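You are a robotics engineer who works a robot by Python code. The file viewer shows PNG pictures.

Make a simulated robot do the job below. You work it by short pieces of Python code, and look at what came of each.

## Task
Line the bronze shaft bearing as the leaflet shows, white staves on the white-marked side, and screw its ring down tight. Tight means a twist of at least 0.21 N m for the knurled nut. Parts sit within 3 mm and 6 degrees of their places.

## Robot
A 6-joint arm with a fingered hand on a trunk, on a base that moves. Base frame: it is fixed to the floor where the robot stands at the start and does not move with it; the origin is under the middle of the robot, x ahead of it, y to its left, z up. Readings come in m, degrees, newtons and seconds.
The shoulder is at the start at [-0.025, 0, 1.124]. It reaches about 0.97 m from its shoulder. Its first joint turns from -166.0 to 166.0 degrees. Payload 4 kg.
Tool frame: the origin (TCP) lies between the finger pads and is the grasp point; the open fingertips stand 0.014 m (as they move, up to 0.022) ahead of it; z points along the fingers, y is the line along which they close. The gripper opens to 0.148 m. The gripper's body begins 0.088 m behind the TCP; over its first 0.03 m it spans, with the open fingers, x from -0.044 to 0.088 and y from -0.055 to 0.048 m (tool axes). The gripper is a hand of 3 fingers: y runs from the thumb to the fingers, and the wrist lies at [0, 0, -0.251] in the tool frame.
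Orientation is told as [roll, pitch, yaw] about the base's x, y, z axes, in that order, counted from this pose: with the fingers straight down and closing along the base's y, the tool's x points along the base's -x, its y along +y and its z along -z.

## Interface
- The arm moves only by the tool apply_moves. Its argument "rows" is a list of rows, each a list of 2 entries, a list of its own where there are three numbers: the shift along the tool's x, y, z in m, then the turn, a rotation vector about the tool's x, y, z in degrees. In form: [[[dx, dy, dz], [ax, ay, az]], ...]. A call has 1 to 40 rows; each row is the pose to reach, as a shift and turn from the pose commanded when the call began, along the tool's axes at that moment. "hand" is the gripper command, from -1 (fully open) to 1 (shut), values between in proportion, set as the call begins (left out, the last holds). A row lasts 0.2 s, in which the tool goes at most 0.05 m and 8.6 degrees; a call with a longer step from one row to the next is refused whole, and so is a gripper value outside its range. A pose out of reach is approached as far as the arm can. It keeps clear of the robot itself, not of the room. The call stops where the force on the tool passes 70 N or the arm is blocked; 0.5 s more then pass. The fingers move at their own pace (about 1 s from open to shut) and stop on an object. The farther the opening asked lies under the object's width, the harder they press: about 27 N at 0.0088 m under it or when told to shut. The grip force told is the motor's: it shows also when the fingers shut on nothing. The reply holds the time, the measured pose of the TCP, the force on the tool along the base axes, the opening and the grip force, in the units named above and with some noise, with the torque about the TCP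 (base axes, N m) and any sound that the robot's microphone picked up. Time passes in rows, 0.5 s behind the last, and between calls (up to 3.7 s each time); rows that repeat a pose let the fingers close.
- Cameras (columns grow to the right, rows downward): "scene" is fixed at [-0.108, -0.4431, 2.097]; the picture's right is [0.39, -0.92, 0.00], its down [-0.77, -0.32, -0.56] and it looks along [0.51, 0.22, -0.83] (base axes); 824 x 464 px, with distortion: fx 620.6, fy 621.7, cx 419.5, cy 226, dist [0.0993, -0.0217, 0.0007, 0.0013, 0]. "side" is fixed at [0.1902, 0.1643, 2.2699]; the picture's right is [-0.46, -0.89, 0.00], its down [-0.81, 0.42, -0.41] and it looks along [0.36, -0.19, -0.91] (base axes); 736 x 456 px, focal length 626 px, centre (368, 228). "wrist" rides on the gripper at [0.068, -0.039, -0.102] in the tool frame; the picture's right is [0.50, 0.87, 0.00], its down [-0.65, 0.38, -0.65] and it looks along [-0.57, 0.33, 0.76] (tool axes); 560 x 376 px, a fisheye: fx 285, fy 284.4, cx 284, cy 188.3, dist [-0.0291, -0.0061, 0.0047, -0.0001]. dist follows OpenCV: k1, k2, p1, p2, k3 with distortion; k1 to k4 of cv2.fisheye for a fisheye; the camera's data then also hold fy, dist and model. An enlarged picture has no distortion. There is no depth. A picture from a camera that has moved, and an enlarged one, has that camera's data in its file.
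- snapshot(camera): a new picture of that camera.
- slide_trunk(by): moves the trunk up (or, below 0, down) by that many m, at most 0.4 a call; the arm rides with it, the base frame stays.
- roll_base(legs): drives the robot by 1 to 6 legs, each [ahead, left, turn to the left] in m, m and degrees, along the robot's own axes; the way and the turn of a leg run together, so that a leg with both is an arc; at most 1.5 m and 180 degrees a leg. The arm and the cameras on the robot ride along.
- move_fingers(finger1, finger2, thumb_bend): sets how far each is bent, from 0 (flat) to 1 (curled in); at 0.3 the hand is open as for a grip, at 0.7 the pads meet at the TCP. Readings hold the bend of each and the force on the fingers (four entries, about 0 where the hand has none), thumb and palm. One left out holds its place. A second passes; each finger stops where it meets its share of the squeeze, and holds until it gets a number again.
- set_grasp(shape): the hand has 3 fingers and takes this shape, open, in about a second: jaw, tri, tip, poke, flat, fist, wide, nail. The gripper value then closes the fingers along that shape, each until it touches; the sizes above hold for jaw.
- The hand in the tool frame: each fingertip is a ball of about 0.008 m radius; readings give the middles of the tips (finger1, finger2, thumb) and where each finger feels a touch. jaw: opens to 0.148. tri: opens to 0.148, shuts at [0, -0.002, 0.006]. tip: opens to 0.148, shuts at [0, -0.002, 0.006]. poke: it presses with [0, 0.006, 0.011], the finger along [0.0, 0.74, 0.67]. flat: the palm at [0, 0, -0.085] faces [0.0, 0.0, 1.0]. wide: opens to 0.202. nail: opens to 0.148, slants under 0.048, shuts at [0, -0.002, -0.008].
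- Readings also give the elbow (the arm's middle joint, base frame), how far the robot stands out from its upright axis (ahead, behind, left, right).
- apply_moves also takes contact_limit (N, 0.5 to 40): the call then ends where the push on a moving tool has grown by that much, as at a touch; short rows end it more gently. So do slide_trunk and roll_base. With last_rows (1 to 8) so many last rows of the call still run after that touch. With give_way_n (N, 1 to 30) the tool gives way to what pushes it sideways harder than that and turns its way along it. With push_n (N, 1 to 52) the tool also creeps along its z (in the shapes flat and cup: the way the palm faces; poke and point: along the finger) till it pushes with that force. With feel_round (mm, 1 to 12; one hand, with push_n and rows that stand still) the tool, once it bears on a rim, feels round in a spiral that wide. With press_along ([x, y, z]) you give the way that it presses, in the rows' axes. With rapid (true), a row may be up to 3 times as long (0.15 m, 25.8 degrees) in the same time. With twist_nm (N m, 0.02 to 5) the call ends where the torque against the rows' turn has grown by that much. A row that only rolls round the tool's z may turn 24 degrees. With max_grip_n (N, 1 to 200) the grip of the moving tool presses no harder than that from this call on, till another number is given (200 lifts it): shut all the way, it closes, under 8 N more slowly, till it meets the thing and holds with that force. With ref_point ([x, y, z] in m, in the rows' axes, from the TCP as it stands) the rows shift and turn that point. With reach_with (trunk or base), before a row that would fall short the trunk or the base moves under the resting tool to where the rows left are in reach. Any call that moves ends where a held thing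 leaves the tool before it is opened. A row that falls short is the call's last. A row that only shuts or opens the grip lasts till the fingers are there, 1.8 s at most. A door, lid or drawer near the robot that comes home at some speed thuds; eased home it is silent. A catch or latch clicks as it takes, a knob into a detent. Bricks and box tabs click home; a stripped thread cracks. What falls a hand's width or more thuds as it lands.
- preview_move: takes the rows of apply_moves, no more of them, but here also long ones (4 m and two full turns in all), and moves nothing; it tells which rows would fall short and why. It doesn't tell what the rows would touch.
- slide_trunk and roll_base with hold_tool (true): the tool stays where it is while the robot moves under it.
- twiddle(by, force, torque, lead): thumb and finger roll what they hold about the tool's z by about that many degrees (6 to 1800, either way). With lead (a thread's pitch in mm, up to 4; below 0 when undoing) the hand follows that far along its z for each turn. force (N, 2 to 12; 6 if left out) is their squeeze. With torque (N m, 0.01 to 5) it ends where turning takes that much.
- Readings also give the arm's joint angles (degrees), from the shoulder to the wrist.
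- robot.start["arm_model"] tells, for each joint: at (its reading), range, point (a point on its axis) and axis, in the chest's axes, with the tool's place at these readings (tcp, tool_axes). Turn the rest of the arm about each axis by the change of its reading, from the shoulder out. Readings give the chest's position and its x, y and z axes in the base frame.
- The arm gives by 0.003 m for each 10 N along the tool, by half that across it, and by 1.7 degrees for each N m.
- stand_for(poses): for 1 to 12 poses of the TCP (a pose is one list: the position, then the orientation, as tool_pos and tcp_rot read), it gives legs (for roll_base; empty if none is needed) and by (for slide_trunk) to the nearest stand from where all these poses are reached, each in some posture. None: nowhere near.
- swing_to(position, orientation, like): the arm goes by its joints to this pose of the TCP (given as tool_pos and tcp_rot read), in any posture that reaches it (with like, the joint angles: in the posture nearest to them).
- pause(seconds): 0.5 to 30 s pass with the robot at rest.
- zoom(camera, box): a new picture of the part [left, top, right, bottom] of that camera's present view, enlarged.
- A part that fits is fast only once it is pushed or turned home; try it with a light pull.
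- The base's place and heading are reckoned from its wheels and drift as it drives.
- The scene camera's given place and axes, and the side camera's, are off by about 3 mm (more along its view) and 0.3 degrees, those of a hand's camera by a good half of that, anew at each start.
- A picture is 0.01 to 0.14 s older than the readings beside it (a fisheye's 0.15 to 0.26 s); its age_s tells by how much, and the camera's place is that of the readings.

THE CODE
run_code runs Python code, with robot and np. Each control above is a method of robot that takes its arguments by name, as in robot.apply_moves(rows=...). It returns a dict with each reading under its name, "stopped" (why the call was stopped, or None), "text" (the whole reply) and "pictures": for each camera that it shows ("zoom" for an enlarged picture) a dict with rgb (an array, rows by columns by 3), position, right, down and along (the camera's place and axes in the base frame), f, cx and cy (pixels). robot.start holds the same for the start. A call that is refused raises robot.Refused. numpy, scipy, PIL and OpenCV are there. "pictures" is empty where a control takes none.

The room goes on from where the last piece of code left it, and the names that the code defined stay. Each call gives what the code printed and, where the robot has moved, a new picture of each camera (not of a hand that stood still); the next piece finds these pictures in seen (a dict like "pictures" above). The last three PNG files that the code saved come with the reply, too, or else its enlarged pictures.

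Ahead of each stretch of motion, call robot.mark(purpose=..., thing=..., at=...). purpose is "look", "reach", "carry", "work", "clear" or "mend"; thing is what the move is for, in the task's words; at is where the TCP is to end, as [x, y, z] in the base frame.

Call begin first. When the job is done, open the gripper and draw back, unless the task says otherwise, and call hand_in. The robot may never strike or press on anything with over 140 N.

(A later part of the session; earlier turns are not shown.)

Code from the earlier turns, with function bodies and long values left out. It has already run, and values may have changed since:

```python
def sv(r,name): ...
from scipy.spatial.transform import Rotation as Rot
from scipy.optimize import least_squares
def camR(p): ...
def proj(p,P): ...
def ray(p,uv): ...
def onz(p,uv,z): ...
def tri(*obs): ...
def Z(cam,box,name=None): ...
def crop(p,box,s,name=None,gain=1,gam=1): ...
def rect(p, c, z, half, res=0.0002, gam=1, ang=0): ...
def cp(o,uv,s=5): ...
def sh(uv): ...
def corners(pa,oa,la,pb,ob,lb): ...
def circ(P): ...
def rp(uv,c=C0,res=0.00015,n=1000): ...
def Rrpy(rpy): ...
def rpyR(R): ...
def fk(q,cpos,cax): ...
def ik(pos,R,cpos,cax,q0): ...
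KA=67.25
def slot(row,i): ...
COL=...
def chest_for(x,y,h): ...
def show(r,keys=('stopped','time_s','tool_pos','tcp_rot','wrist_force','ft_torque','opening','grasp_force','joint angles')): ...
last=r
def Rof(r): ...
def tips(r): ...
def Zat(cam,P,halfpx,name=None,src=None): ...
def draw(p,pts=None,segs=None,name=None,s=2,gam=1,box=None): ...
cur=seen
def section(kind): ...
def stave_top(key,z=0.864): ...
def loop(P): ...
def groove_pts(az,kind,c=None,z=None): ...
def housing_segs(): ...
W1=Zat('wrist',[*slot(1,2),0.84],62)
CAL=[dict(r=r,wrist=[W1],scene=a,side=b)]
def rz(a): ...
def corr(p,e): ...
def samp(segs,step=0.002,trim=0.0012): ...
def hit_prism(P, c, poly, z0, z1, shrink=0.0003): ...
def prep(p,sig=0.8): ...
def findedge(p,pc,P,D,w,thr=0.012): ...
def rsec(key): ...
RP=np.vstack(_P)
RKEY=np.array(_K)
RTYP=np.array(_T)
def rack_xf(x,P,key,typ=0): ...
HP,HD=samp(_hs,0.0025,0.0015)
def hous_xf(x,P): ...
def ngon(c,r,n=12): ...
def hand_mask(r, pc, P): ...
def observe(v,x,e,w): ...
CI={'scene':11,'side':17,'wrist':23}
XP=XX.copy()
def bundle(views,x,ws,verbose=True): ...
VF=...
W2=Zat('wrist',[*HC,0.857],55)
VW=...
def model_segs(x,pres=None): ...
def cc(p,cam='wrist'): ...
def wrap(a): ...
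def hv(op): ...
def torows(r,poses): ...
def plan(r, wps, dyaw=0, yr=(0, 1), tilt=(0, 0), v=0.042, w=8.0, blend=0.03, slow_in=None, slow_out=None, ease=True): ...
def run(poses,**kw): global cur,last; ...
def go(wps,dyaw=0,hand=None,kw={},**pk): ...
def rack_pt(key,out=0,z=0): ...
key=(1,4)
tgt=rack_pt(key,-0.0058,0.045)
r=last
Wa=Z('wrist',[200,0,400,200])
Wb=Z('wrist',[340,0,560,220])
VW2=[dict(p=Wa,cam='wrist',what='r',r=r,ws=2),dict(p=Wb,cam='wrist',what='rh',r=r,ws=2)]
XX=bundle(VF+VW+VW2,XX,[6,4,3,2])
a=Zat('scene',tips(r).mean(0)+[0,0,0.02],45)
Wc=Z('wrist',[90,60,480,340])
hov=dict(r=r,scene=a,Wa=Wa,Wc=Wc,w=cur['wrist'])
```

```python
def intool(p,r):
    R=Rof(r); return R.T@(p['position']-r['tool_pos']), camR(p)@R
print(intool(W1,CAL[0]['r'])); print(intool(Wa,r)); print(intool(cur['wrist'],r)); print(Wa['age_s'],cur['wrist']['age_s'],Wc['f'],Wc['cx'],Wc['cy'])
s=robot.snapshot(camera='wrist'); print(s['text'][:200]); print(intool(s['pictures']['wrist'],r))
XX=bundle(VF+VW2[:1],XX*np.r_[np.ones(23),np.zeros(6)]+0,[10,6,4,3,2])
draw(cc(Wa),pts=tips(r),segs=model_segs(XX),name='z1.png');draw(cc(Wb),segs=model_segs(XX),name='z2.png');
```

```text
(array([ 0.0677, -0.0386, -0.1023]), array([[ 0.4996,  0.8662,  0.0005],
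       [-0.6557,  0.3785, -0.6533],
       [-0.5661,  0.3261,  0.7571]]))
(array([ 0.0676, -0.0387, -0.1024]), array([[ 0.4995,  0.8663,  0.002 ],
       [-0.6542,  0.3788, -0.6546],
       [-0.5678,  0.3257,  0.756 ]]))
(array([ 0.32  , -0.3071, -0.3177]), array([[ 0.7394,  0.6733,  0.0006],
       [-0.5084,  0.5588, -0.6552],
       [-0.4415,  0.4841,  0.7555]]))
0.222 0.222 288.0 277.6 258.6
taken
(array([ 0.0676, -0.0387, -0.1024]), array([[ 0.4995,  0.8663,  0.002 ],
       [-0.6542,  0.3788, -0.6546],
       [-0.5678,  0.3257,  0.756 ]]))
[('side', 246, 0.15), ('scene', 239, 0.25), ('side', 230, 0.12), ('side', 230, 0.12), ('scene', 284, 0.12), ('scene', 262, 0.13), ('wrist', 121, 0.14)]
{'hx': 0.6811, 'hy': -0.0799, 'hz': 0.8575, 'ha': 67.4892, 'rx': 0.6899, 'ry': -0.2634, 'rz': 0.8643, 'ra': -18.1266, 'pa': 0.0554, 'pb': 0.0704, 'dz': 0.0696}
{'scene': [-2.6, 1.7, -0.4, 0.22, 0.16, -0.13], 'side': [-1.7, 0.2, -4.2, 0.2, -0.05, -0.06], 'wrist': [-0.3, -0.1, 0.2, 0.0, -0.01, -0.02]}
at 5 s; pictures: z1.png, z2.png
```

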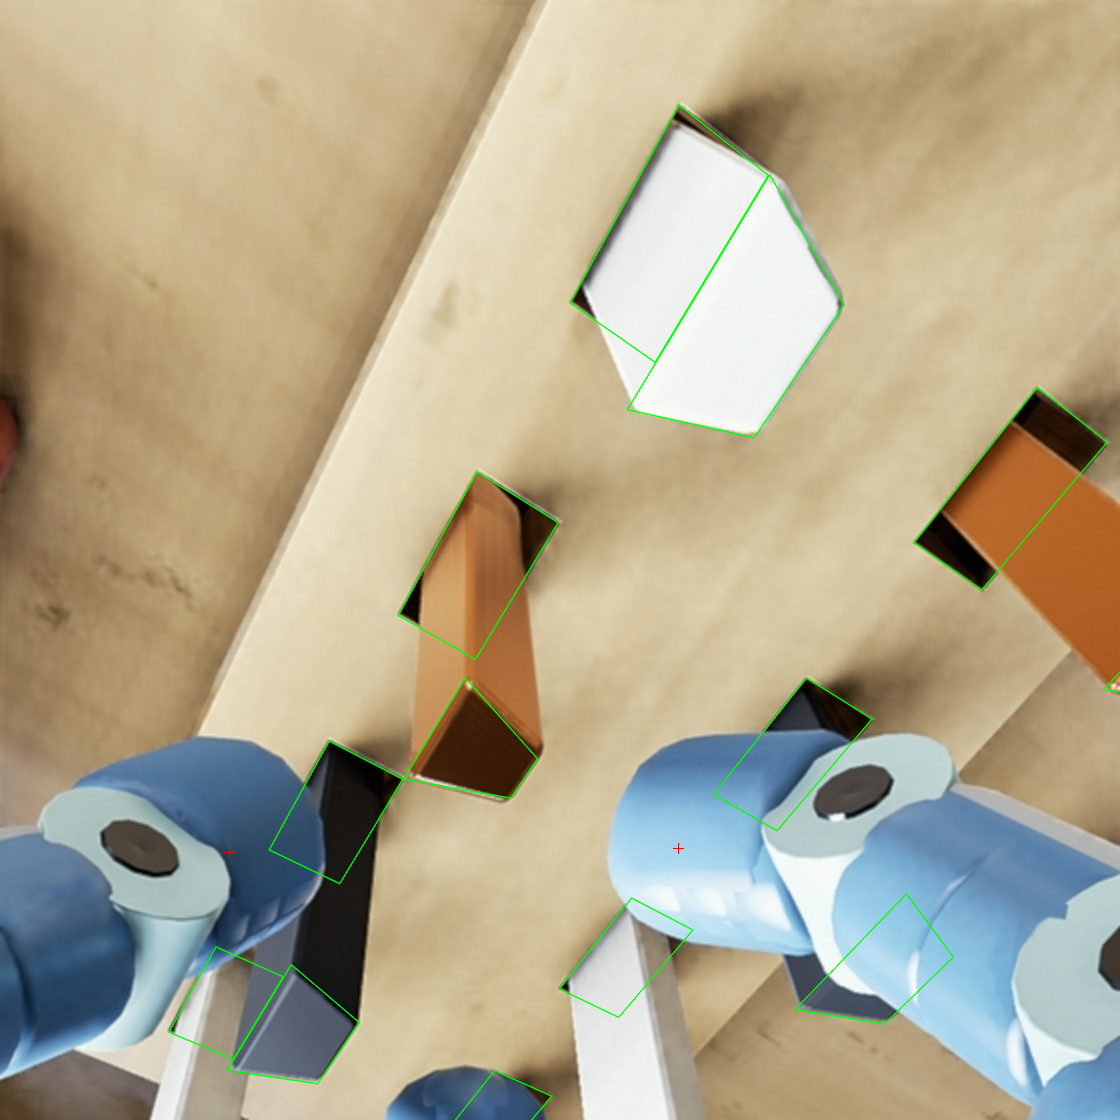

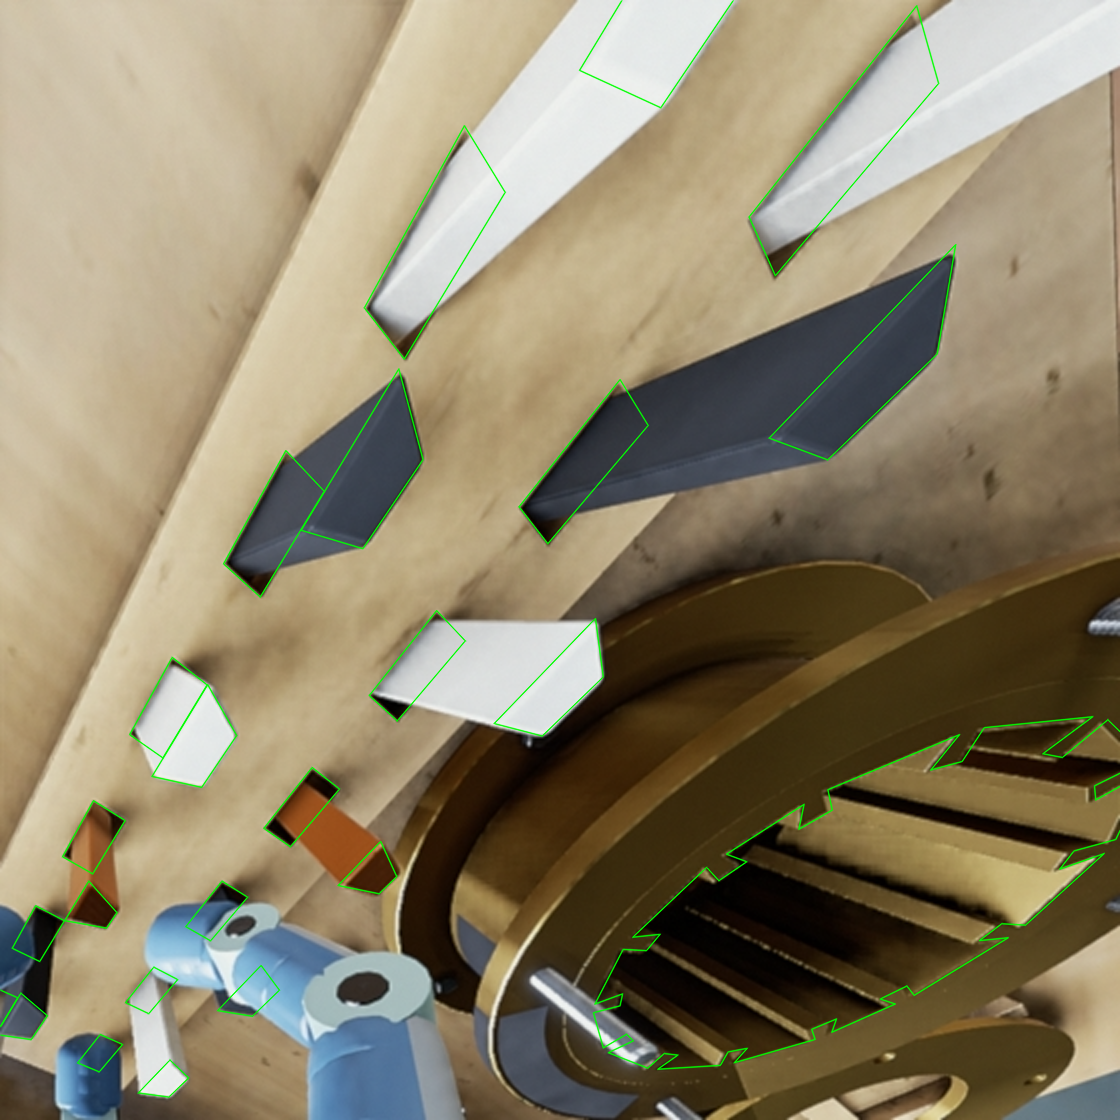

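```python
def fresh():
    global cur
    cur={**cur,'wrist':robot.snapshot(camera='wrist')['pictures']['wrist']}
fresh()
R=Rof(r); p0=np.array(r['tool_pos'])
for nm,a,b,u in [('f1 distal',(739,389),(385,498),(0.866,0.5)),('f1 mid',(886,461),(340,413),(0.866,0.5)),('th distal',(405,416),(743,525),(0,-1)),('th mid',(222,457),(860,500),(0,-1))]:
    X,e=tri((cc(hov['Wc']),np.array(a)/2),(cc(hov['scene'],'scene'),np.array(b)/1.5)); t=R.T@(X-p0)
    print(nm,e,'radial',round(t[:2]@u*1000,1),'side',round((t[0]*u[1]-t[1]*u[0])*1000,1),'z',round(t[2]*1000,1))
print(R.T@(rack_pt((1,4),-0.0058,0)-p0))
```

```text
f1 distal [0.64 0.64] radial 42.3 side 6.8 z -6.6
f1 mid [0.65 0.65] radial 54.8 side 7.9 z -39.4
th distal [0.82 0.82] radial 35.6 side -8.7 z -13.1
th mid [0.85 0.85] radial 54.8 side -10.9 z -42.1
[ 0.0036 -0.0006  0.0468]
at 5 s; pictures: none, as the robot has not moved
```

```python
key=(1,4)
g=rack_pt(key,-0.0058,-0.004)
robot.mark(purpose='reach',thing='first brown key stave',at=g.tolist())
r=go([g+[0,0,0.022],g],dyaw=wrap(XX[7]-last['tcp_rot'][2]),blend=0.012,slow_in=0.004); show(r); print(g)
r=robot.apply_moves(rows=[[[0,0,0],[0,0,0]]],hand=1); last=r; print(r['text'])
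fresh(); Wa=Z('wrist',[215,30,355,170]); draw(cc(Wa),pts=tips(r),segs=model_segs(XX),name='z1.png');
```

```text
{'stopped': None, 'time_s': 6.8, 'tool_pos': [0.7227, -0.3426, 0.8584], 'tcp_rot': [-0.1, 0.1, -18.0], 'wrist_force': [-0.1, 0.4, 0.6], 'ft_torque': [0.02, 0.01, 0.0], 'opening': 0.0365, 'grasp_force': 0.2, 'joint angles': [25.0, 41.1, 0.0, 91.1, 4.8, 40.9, -100.8]}
[ 0.7224 -0.342   0.8603]
time_s: 8.7
tool_pos: [0.7222, -0.3427, 0.8589]
tcp_rot: [-0.1, 0.1, -18.0]
wrist_force: [0.5, 0.7, -0.6]
mean force: [-0.11, 0.02, 0.23]
ft_torque: [0.03, -0.03, -0.01]
opening: 0.01
grasp_force: 26.8
shape: jaw
bend: [0.68, 0.68, 0.68]
finger forces: [24.4, 24.1, 0.1, 0.0, 22.7, 0.1]
fingertips: [[0.0111, 0.0064, 0.0045], [-0.0109, 0.0047, 0.0055], [-0.0009, -0.0096, 0.0046]]
touch: [[0.0066, 0.0041, 0.0048], [-0.0069, 0.0042, 0.0045], [0.0002, -0.0047, 0.0042]]
joint angles: [25.0, 41.1, 0.0, 91.2, 4.8, 40.8, -100.8]
elbow: [0.4957, -0.2218, 1.349]
joints allow a turn about the tool's z of: [270.0, -70.0]
trunk travel left (down, up): [-0.274, 0.043]
robot x, y, heading: [0.2405, -0.1037, -0.4]
stands out: [0.541, 0.279, 0.35, 0.293]
chest position: [0.1874, -0.1044, 1.1274]
chest axes: [[0.991, -0.0062, -0.1335], [0.0062, 1.0, 0.0], [0.1335, -0.0008, 0.991]]
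at 9 s; pictures: scene, wrist, side, z1.png
```

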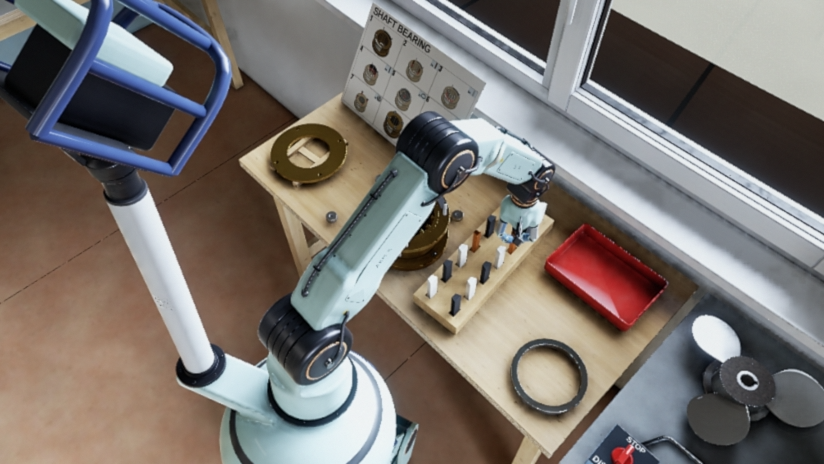

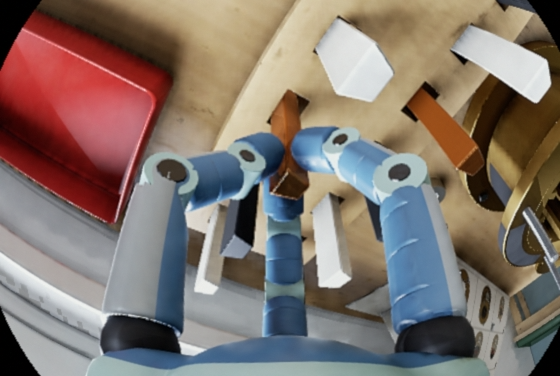

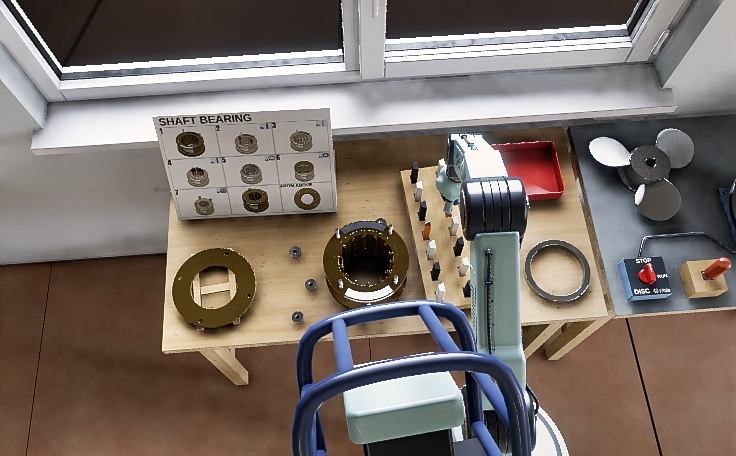

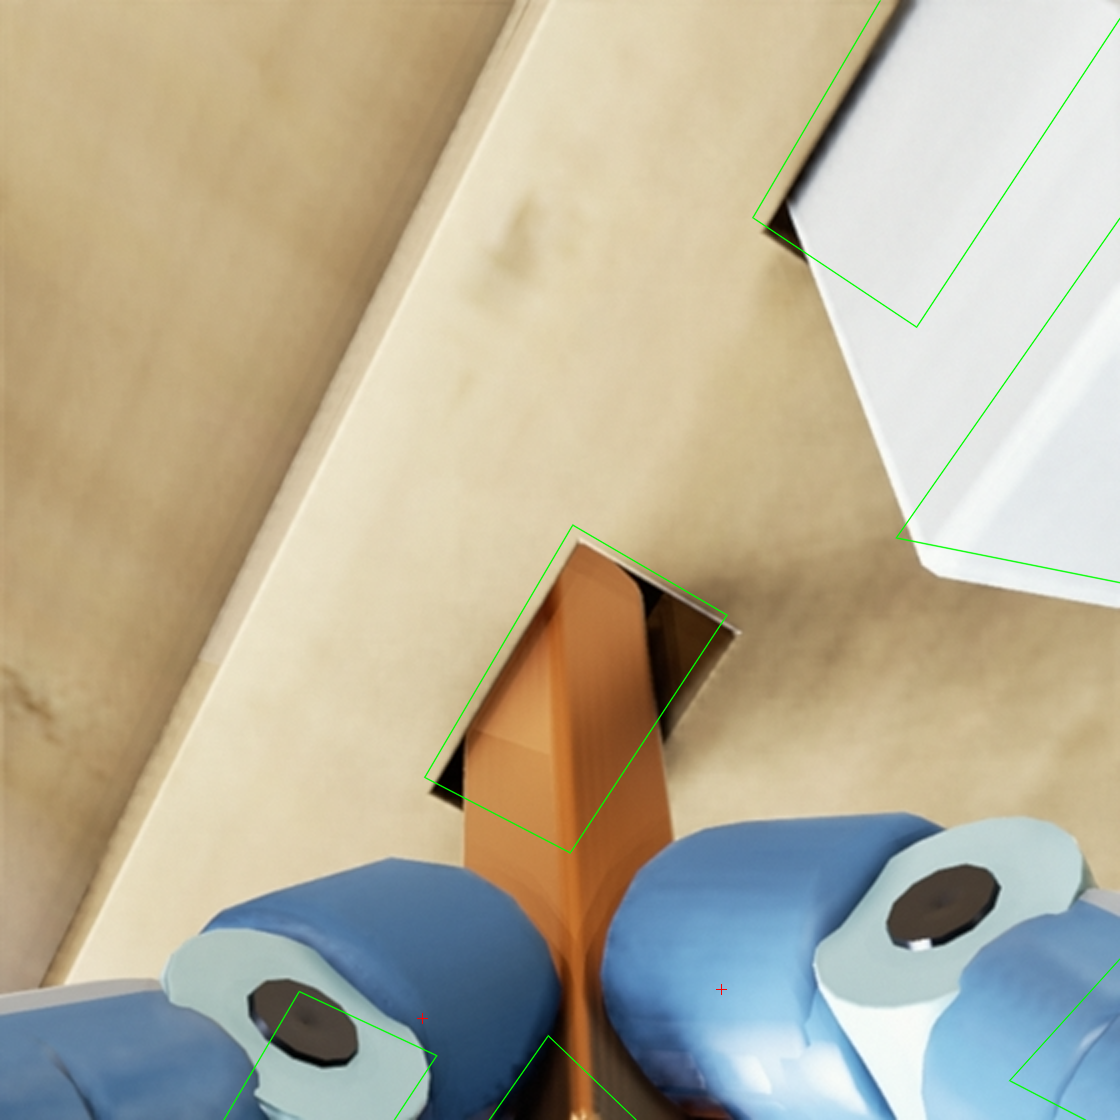

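```python
pres=set(COL)-{(1,4)}
Wa2=Z('wrist',[270,0,470,200]); Wb=Z('wrist',[340,0,560,220]); Wd=Z('wrist',[180,120,380,320])
VW3=[dict(p=Wa,cam='wrist',what='r',r=r,ws=3,present=pres,occ=[]),dict(p=Wa2,cam='wrist',what='r',r=r,ws=2,present=pres),dict(p=Wb,cam='wrist',what='rh',r=r,ws=1.5,present=pres),dict(p=Wd,cam='wrist',what='r',r=r,ws=2,present=pres)]
XX=bundle(VF+VW3,XX,[7,5,3,2,2])
draw(cc(Wa2),pts=tips(r),segs=model_segs(XX,pres),name='z1.png');draw(cc(Wb),segs=model_segs(XX,pres),name='z2.png');
Wk=Z('wrist',[235,110,345,220]); draw(cc(Wk),pts=tips(r),segs=loop(rack_xf(XX,np.c_[rsec((1,4)),np.zeros(4)],[(1,4)]*4)),name='z3.png',gam=.7);
```

```text
[('side', 246, 0.12), ('scene', 239, 0.27), ('side', 231, 0.12), ('side', 230, 0.11), ('scene', 284, 0.12), ('scene', 262, 0.14), ('wrist', 27, 0.13), ('wrist', 100, 0.16), ('wrist', 240, 0.19), ('wrist', 45, 0.29)]
{'hx': 0.6821, 'hy': -0.0794, 'hz': 0.8595, 'ha': 67.4848, 'rx': 0.6902, 'ry': -0.2629, 'rz': 0.8668, 'ra': -18.234, 'pa': 0.0554, 'pb': 0.0704, 'dz': 0.0698}
{'scene': [-4.1, -0.4, -1.8, 0.22, 0.21, -0.03], 'side': [-3.6, -2.9, -6.8, 0.13, -0.0, 0.06], 'wrist': [-0.4, -0.5, 0.4, 0.03, -0.0, -0.09]}
at 9 s; pictures: z1.png, z2.png, z3.png
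```

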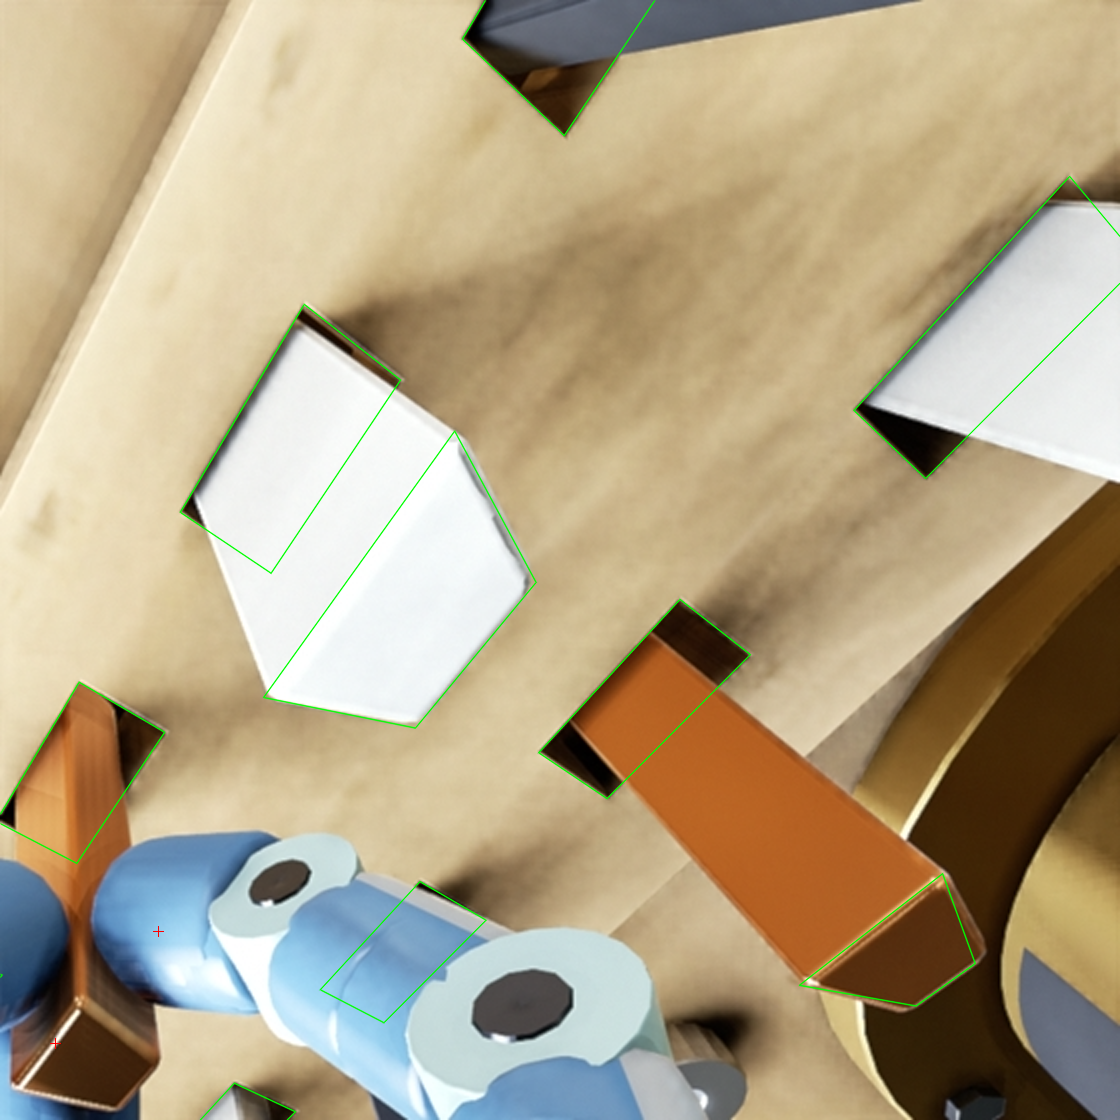

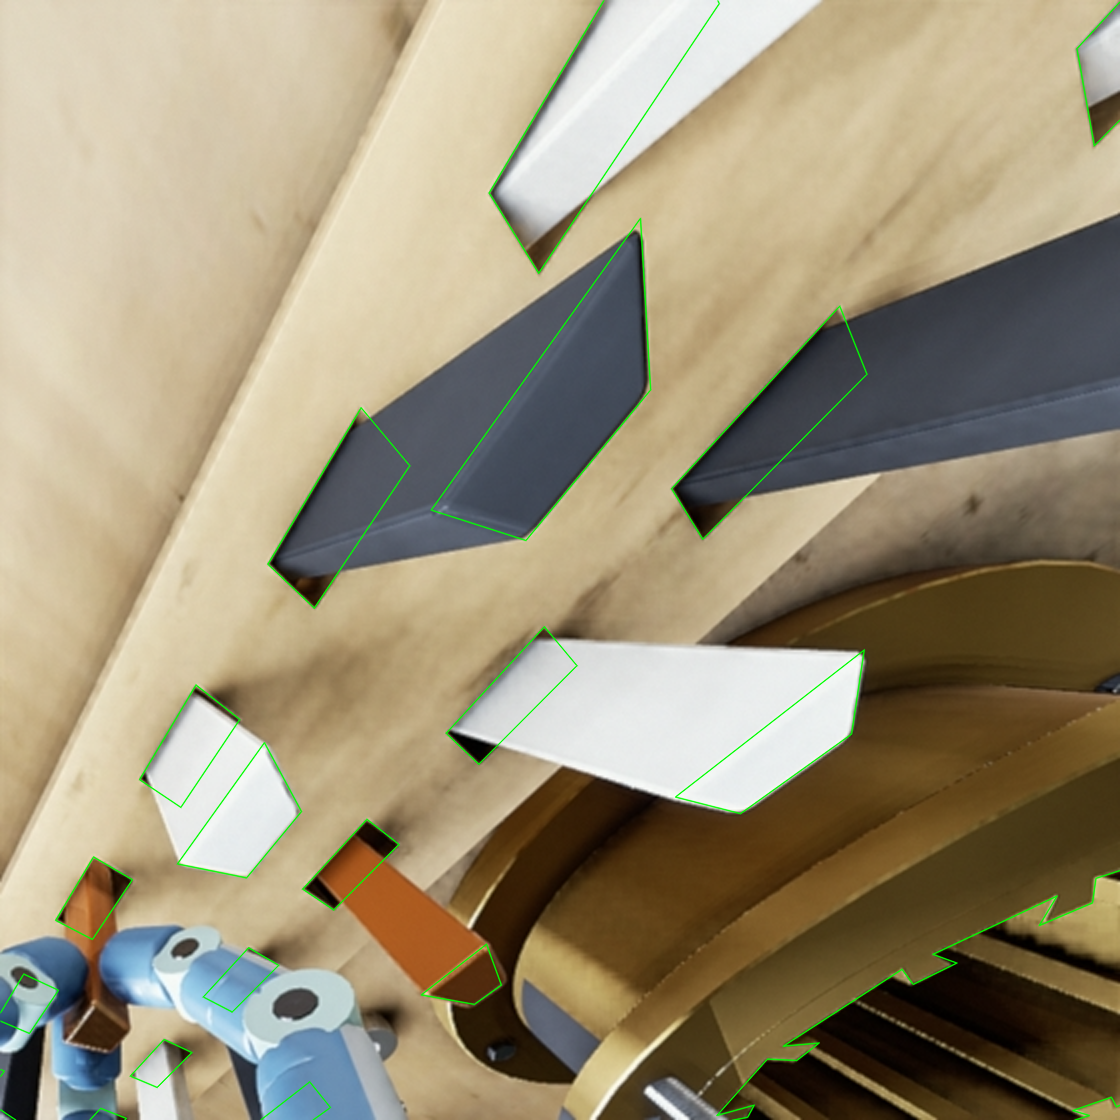

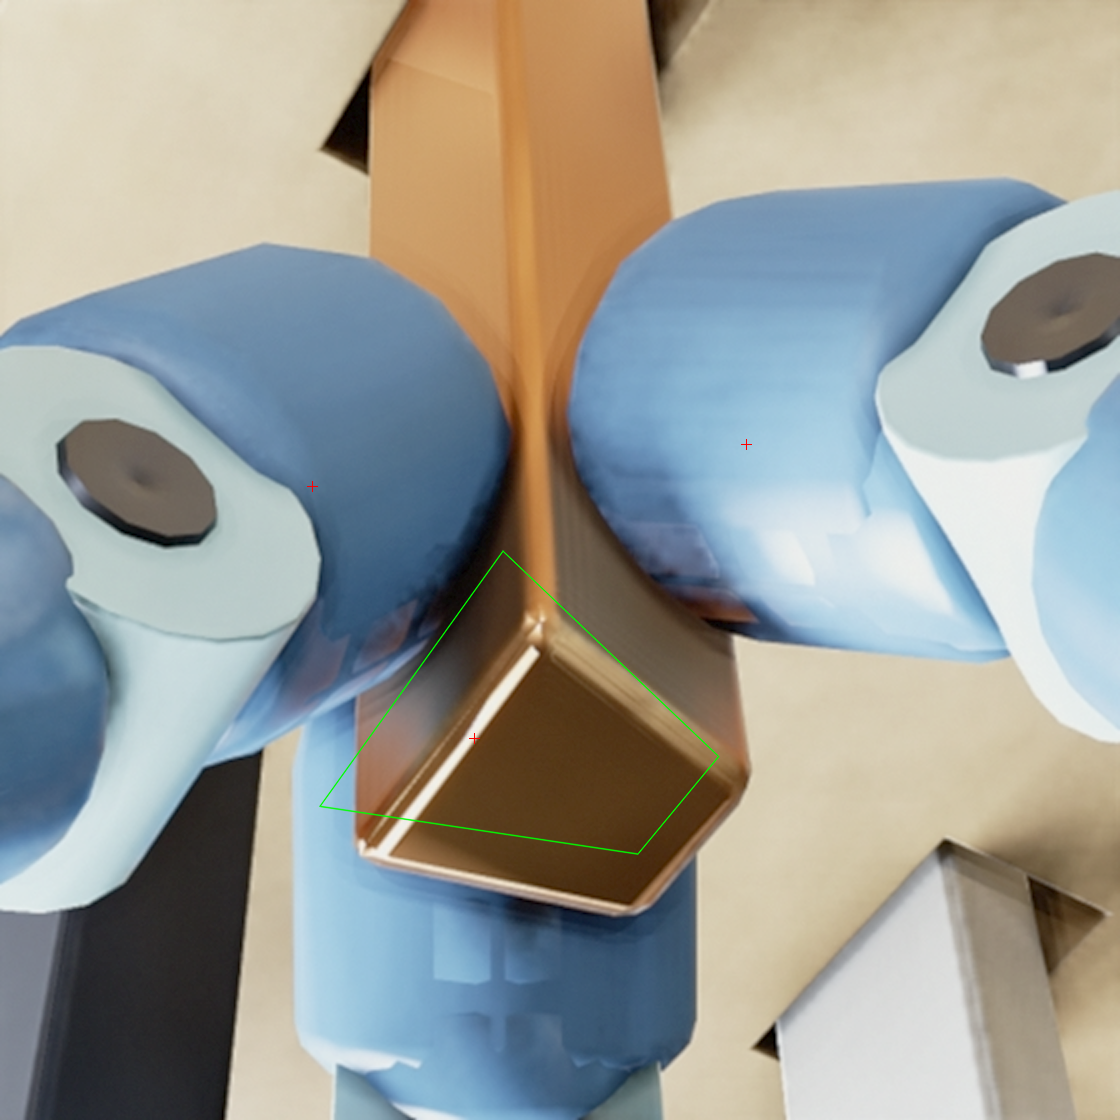

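```python
def go(wps,dyaw=0,hand=None,kw={},settle=0,**pk):
    poses=plan(last,wps,dyaw,**pk); k=dict(kw); poses+=[poses[-1]]*settle
    if hand is not None: k['hand']=hand
    assert len(poses)<=40,len(poses)
    return run(poses,**k)
def groove_pt(az,rad,z=0):
    a=np.radians(az-KA+XX[3]); return XX[:3]+np.array([rad*np.cos(a),rad*np.sin(a),z])
az=KA-180
t=groove_pt(az,0.0609,0.108); p0=np.array(last['tool_pos'])
robot.mark(purpose='carry',thing='first brown key stave',at=t.tolist())
r=go([[p0[0],p0[1],0.988],[t[0],t[1],0.985],t],dyaw=wrap(az-KA+XX[3]+90-last['tcp_rot'][2]),yr=(0.35,0.95),blend=[0.03,0.02],slow_out=0.008,settle=2)
print(r['text'],t)
fresh()
Wa=Z('wrist',[225,30,355,160],'z1.png'); Sd=Zat('side',t+[0,0,-0.09],61,'z2.png'); Sc=Zat('scene',t+[0,0,-0.09],69,'z3.png')
```

```text
time_s: 11.9
tool_pos: [0.6596, -0.1346, 0.9676]
tcp_rot: [0.1, -0.2, -22.7]
wrist_force: [-0.5, -0.3, -0.3]
mean force: [0.45, 0.04, -1.95]
ft_torque: [0.02, -0.01, -0.04]
opening: 0.0097
grasp_force: 27.6
shape: jaw
bend: [0.68, 0.68, 0.68]
finger forces: [26.7, 26.4, 0.0, 0.0, 20.4, 0.0]
fingertips: [[0.0111, 0.0064, 0.0045], [-0.0109, 0.0055, 0.0059], [-0.0009, -0.0096, 0.0046]]
touch: [[0.0058, 0.0051, 0.0047], [-0.0057, 0.0053, 0.0059], [-0.0004, -0.0045, 0.0043]]
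joint angles: [3.8, 15.9, 0.0, 114.9, 0.9, 41.3, -72.3]
elbow: [0.4011, -0.1137, 1.4537]
joints allow a turn about the tool's z of: [240.0, -100.0]
trunk travel left (down, up): [-0.274, 0.043]
robot x, y, heading: [0.2404, -0.1037, -0.4]
stands out: [0.474, 0.279, 0.35, 0.26]
chest position: [0.1874, -0.1044, 1.1274]
chest axes: [[0.991, -0.0062, -0.1335], [0.0062, 1.0, 0.0], [0.1335, -0.0008, 0.9911]] [ 0.6587 -0.1357  0.9675]
at 12 s; pictures: scene, wrist, side, z1.png, z2.png, z3.png
```

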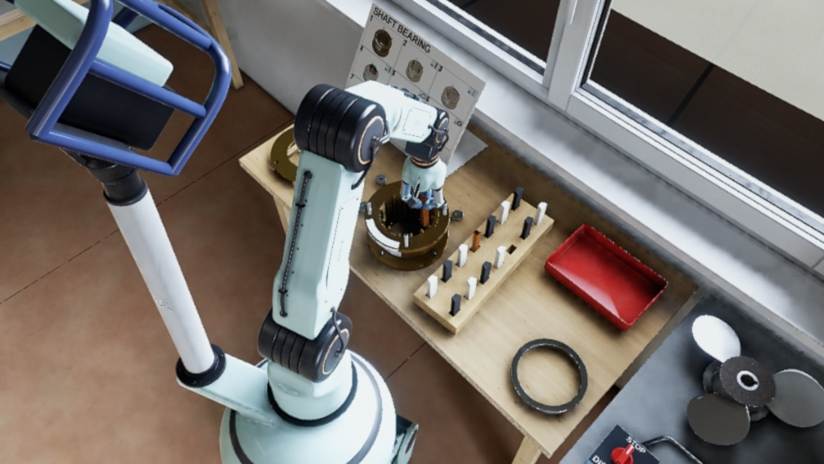

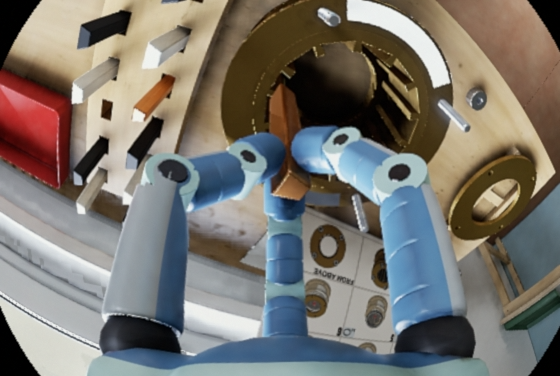

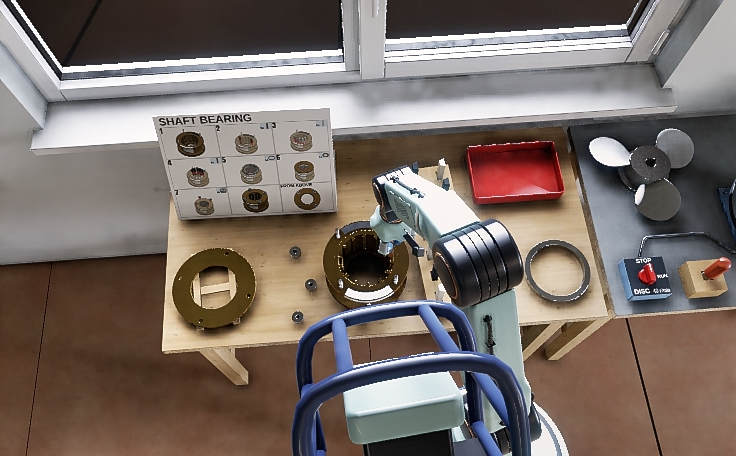

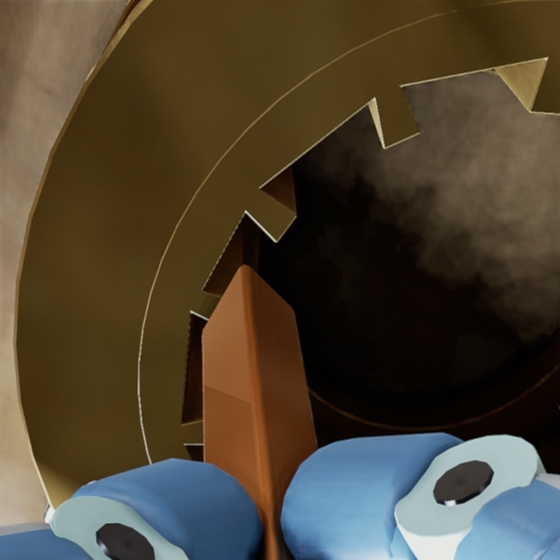

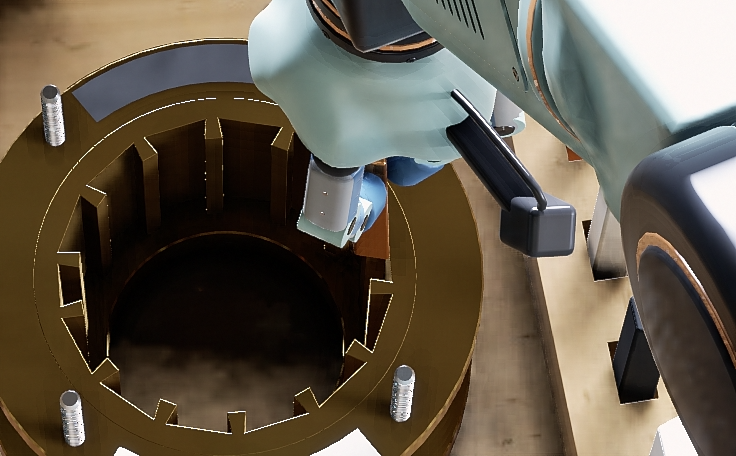

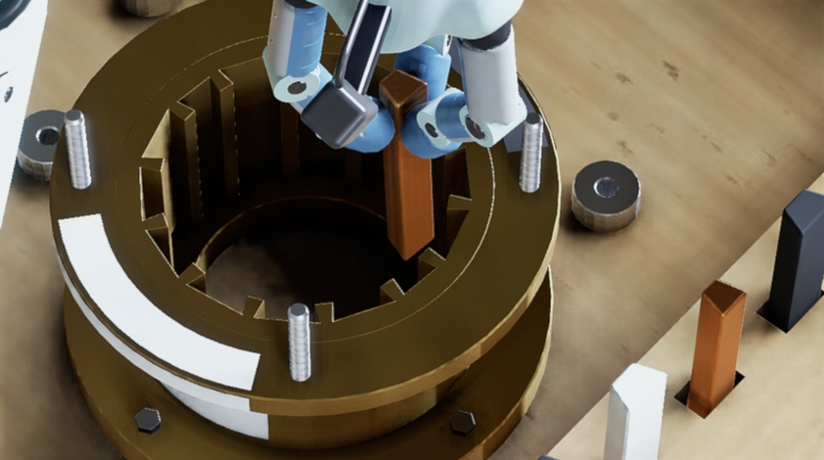

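```python
def capsule_hit(c,P,a,b,rad,n=8):
    d=P-c; L=np.linalg.norm(d,axis=1); d=d/L[:,None]; m=np.zeros(len(P),bool)
    for s in np.linspace(0,1,n):
        q=a*(1-s)+b*s-c; t=d@q; m|=(np.linalg.norm(q-t[:,None]*d,axis=1)<rad)&(t<L+0.003)&(t>0)
    return m
def hand_mask(r,pc,P,tipr=0.0108):
    R=Rof(r); p0=np.array(r['tool_pos']); c=pc['position']; m=np.zeros(len(P),bool); T=lambda v:R@np.array(v)+p0
    for tp in np.array(r['fingertips']):
        rho=np.linalg.norm(tp[:2]); u=np.r_[tp[:2]/rho,0]; k=np.clip((0.082-rho)/0.07,0,1)
        j1=tp+u*0.016*k+[0,0,-0.018+0.005*k]; j2=u*(0.068-0.018*k)+[0,0,-0.042]; b=u*0.04+[0,0,-0.09]
        m|=capsule_hit(c,P,T(tp),T(j1),tipr,4)|capsule_hit(c,P,T(j1),T(j2),0.012,6)|capsule_hit(c,P,T(j2),T(b),0.014,8)
    if np.linalg.norm(c-p0)>0.5:
        m|=capsule_hit(c,P,T([0,0,-0.115]),T([0,0,-0.27]),0.056)|capsule_hit(c,P,T([0.072,-0.042,-0.108]),T([0.04,-0.023,-0.15]),0.019)
        J=fk(r['joint angles'],np.array(r['chest position']),r['chest axes'])[2]
        m|=capsule_hit(c,P,J[5],J[4],0.06,12)|capsule_hit(c,P,J[4],J[3],0.075,8)|capsule_hit(c,P,J[3],J[1],0.075,16)
    return m
SEC={'k':[0.0081,0.0037,0.0138],'w':[0.0121,0.0073,0.0138],'b':[0.0121,0.0073,0.0138]}; SL=0.100; RR=0.0008
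def inner(sec,rr):
    w,f,t=sec; k=(w-f)/t; o=rr*np.hypot(1,k)
    return np.array([[w-k*rr-o,-rr],[f+k*rr-o,-t+rr],[-(f+k*rr-o),-t+rr],[-(w-k*rr-o),-rr]])
# stave frame: y outward (back normal), z up, origin at the centre of the back face's top edge
def stave_edges(sec,L,rr=RR):
    S=inner(sec,rr); V=np.vstack([np.c_[S,np.full(4,-rr)],np.c_[S,np.full(4,-L+rr)]]); N=[]
    for i in range(4):
        e=S[(i+1)%4]-S[i]; n=np.array([e[1],-e[0],0]); n/=np.linalg.norm(n); N.append(n if n[:2]@(S[i]-S.mean(0))>0 else -n)
    E=[]
    for i in range(4):
        E+=[(i,(i+1)%4,N[i],np.array([0,0,1.])),(4+i,4+(i+1)%4,N[i],np.array([0,0,-1.])),(i,4+i,N[i],N[i-1])]
    return V,E
def sil(pos,Rs,sec,L,c,ids=None):
    V,E=stave_edges(sec,L); V=V@Rs.T+pos; P=[];D=[];I=[]
    if ids is None:
        ids=[]
        for k,(a,b,n1,n2) in enumerate(E):
            v=c-(V[a]+V[b])/2
            if (Rs@n1@v)*(Rs@n2@v)<0:
                n=int(np.linalg.norm(V[a]-V[b])/(0.003 if b-a==4 else 0.0011))+2
                ids+=[(k,t) for t in np.linspace(0.04 if b-a==4 else 0.1,0.96 if b-a==4 else 0.9,n)]
    ids=np.array(ids).reshape(-1,2); k=ids[:,0].astype(int); t=ids[:,1:2]
    A=V[[e[0] for e in E]][k]; B=V[[e[1] for e in E]][k]; M=(np.array([e[2]+e[3] for e in E])@Rs.T)[k]
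    P=A*(1-t)+B*t; D=(B-A)/np.linalg.norm(B-A,axis=1)[:,None]; n=np.cross(D,c-P); n/=np.linalg.norm(n,axis=1)[:,None]; n*=np.sign((n*M).sum(1))[:,None]
    return P+n*RR,D,ids
def fit_stave(views,pos0,R0_,kind,r,ws=(3,2,1.2,0.8,0.5,0.5),free=False,y0=None):
    # views: (picture, corrected camera); ws: search half-widths in mm
    y=np.zeros(10) if y0 is None else y0.copy(); sg=np.r_[[.003]*3,.05,.05,.08,([.01,.0007,.0007,.0007] if free else [1e-5]*4)]
    def unp(y): return pos0+y[:3],Rot.from_rotvec(y[3:6]).as_matrix()@R0_,np.array(SEC[kind])+y[7:10],SL+y[6]
    for w in ws:
        ob=[]
        for p,pc in views:
            P,D,ids=sil(*unp(y),pc['position']); dist=((P-pc['position'])@pc['along']).mean()
            q,n,ok=findedge(p,pc,P,D,max(1.6,w*1e-3*pc['f']/dist),thr=0.008); ok&=~hand_mask(r,pc,P); ob.append((ids[ok],q[ok],n[ok]))
        def f(y,split=False):
            res=[]
            for (p,pc),(ids,q,n) in zip(views,ob):
                if len(ids)==0: res.append(np.zeros(0)); continue
                P,_,_=sil(*unp(y),pc['position'],ids); res.append(((proj(pc,P)-q)*n).sum(1)*((P-pc['position'])@pc['along'])/pc['f']*1000)
            if split: return res
            s=max(0.25,w*0.3); a=np.concatenate(res)/s; return np.r_[np.sign(a)*np.sqrt(np.log1p(a*a))*s/0.5,y/sg]
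        y=least_squares(f,y,x_scale=sg,max_nfev=12).x
    print('stave fit',[(len(a),round(float(np.median(np.abs(a))),2)) for a in f(y,True) if len(a)])
    return (*unp(y),y)
def stave_segs(pos,Rs,sec,L,c):
    P,D,ids=sil(pos,Rs,sec,L,c); return [(P[i],P[i+1]) for i in range(len(P)-1) if ids[i,0]==ids[i+1,0]]
def fit_cam(v,ws=(6,4,2.5,2),sig=(.002,.003)):
    # small pose correction of one view on the fixed model
    e0=XX[CI[v['cam']]:][:6].copy(); e=e0.copy(); sg=np.repeat(sig,3)
    for w in ws:
        ob=observe(v,XX,e,w*v.get('ws',1))
        def f(e,split=False):
            pc=corr(v['p'],e); rr=[np.zeros(0)]
            for what,i,q,n in ob:
                if len(i):
                    P=rack_xf(XX,RP[i],RKEY[i],RTYP[i]) if what=='r' else hous_xf(XX,HP[i]); rr.append(((proj(pc,P)-q)*n).sum(1)*((P-pc['position'])@pc['along'])/pc['f']*1000)
            a=np.concatenate(rr)
            if split: return a
            a=a/0.3; return np.r_[np.sign(a)*np.sqrt(np.log1p(a*a))*0.5,(e-e0)/sg]
        e=least_squares(f,e,x_scale=sg,max_nfev=12).x
    a=f(e,True); print('cam',v['cam'],len(a),round(float(np.median(np.abs(a))),2),((e-e0)[:3]*1000).round(2),np.degrees((e-e0)[3:]).round(3))
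    return e
present=set(COL)-{(1,4)}
Wh=Z('wrist',[230,0,440,210]); Wt=Z('wrist',[240,125,335,220]); Wr=Z('wrist',[50,0,250,200])
occ=[(ngon(np.array(r['tool_pos']),0.012,8),0.87,0.98)]
VW4=[dict(p=Wa,cam='wrist',what='h',r=r,ws=2.5,occ=occ),dict(p=Wh,cam='wrist',what='h',r=r,ws=2,occ=occ),dict(p=Wr,cam='wrist',what='r',r=r,ws=1.5,present=set(present))]
XX=bundle(VF+VW3+VW4,XX,[6,4,3,2,2])
draw(cc(Wa),segs=model_segs(XX),name='z1.png',gam=.7);draw(cc(Wr),segs=model_segs(XX),name='z2.png');draw(Wt,name='z3.png',gam=.7);
```

```text
[('side', 246, 0.23), ('scene', 241, 0.24), ('side', 230, 0.12), ('side', 230, 0.12), ('scene', 281, 0.11), ('scene', 258, 0.12), ('wrist', 27, 0.11), ('wrist', 104, 0.16), ('wrist', 247, 0.25), ('wrist', 79, 0.24), ('wrist', 40, 0.11), ('wrist', 119, 0.28), ('wrist', 322, 0.22)]
{'hx': 0.6813, 'hy': -0.0808, 'hz': 0.8602, 'ha': 67.4494, 'rx': 0.6897, 'ry': -0.2638, 'rz': 0.8675, 'ra': -18.271, 'pa': 0.0552, 'pb': 0.0701, 'dz': 0.0694}
{'scene': [-4.1, 1.0, 3.1, 0.26, 0.26, -0.01], 'side': [-0.4, 2.0, -1.9, 0.32, -0.06, 0.07], 'wrist': [-0.5, -0.5, -0.6, 0.02, -0.1, -0.1]}
at 12 s; pictures: z1.png, z2.png, z3.png
```

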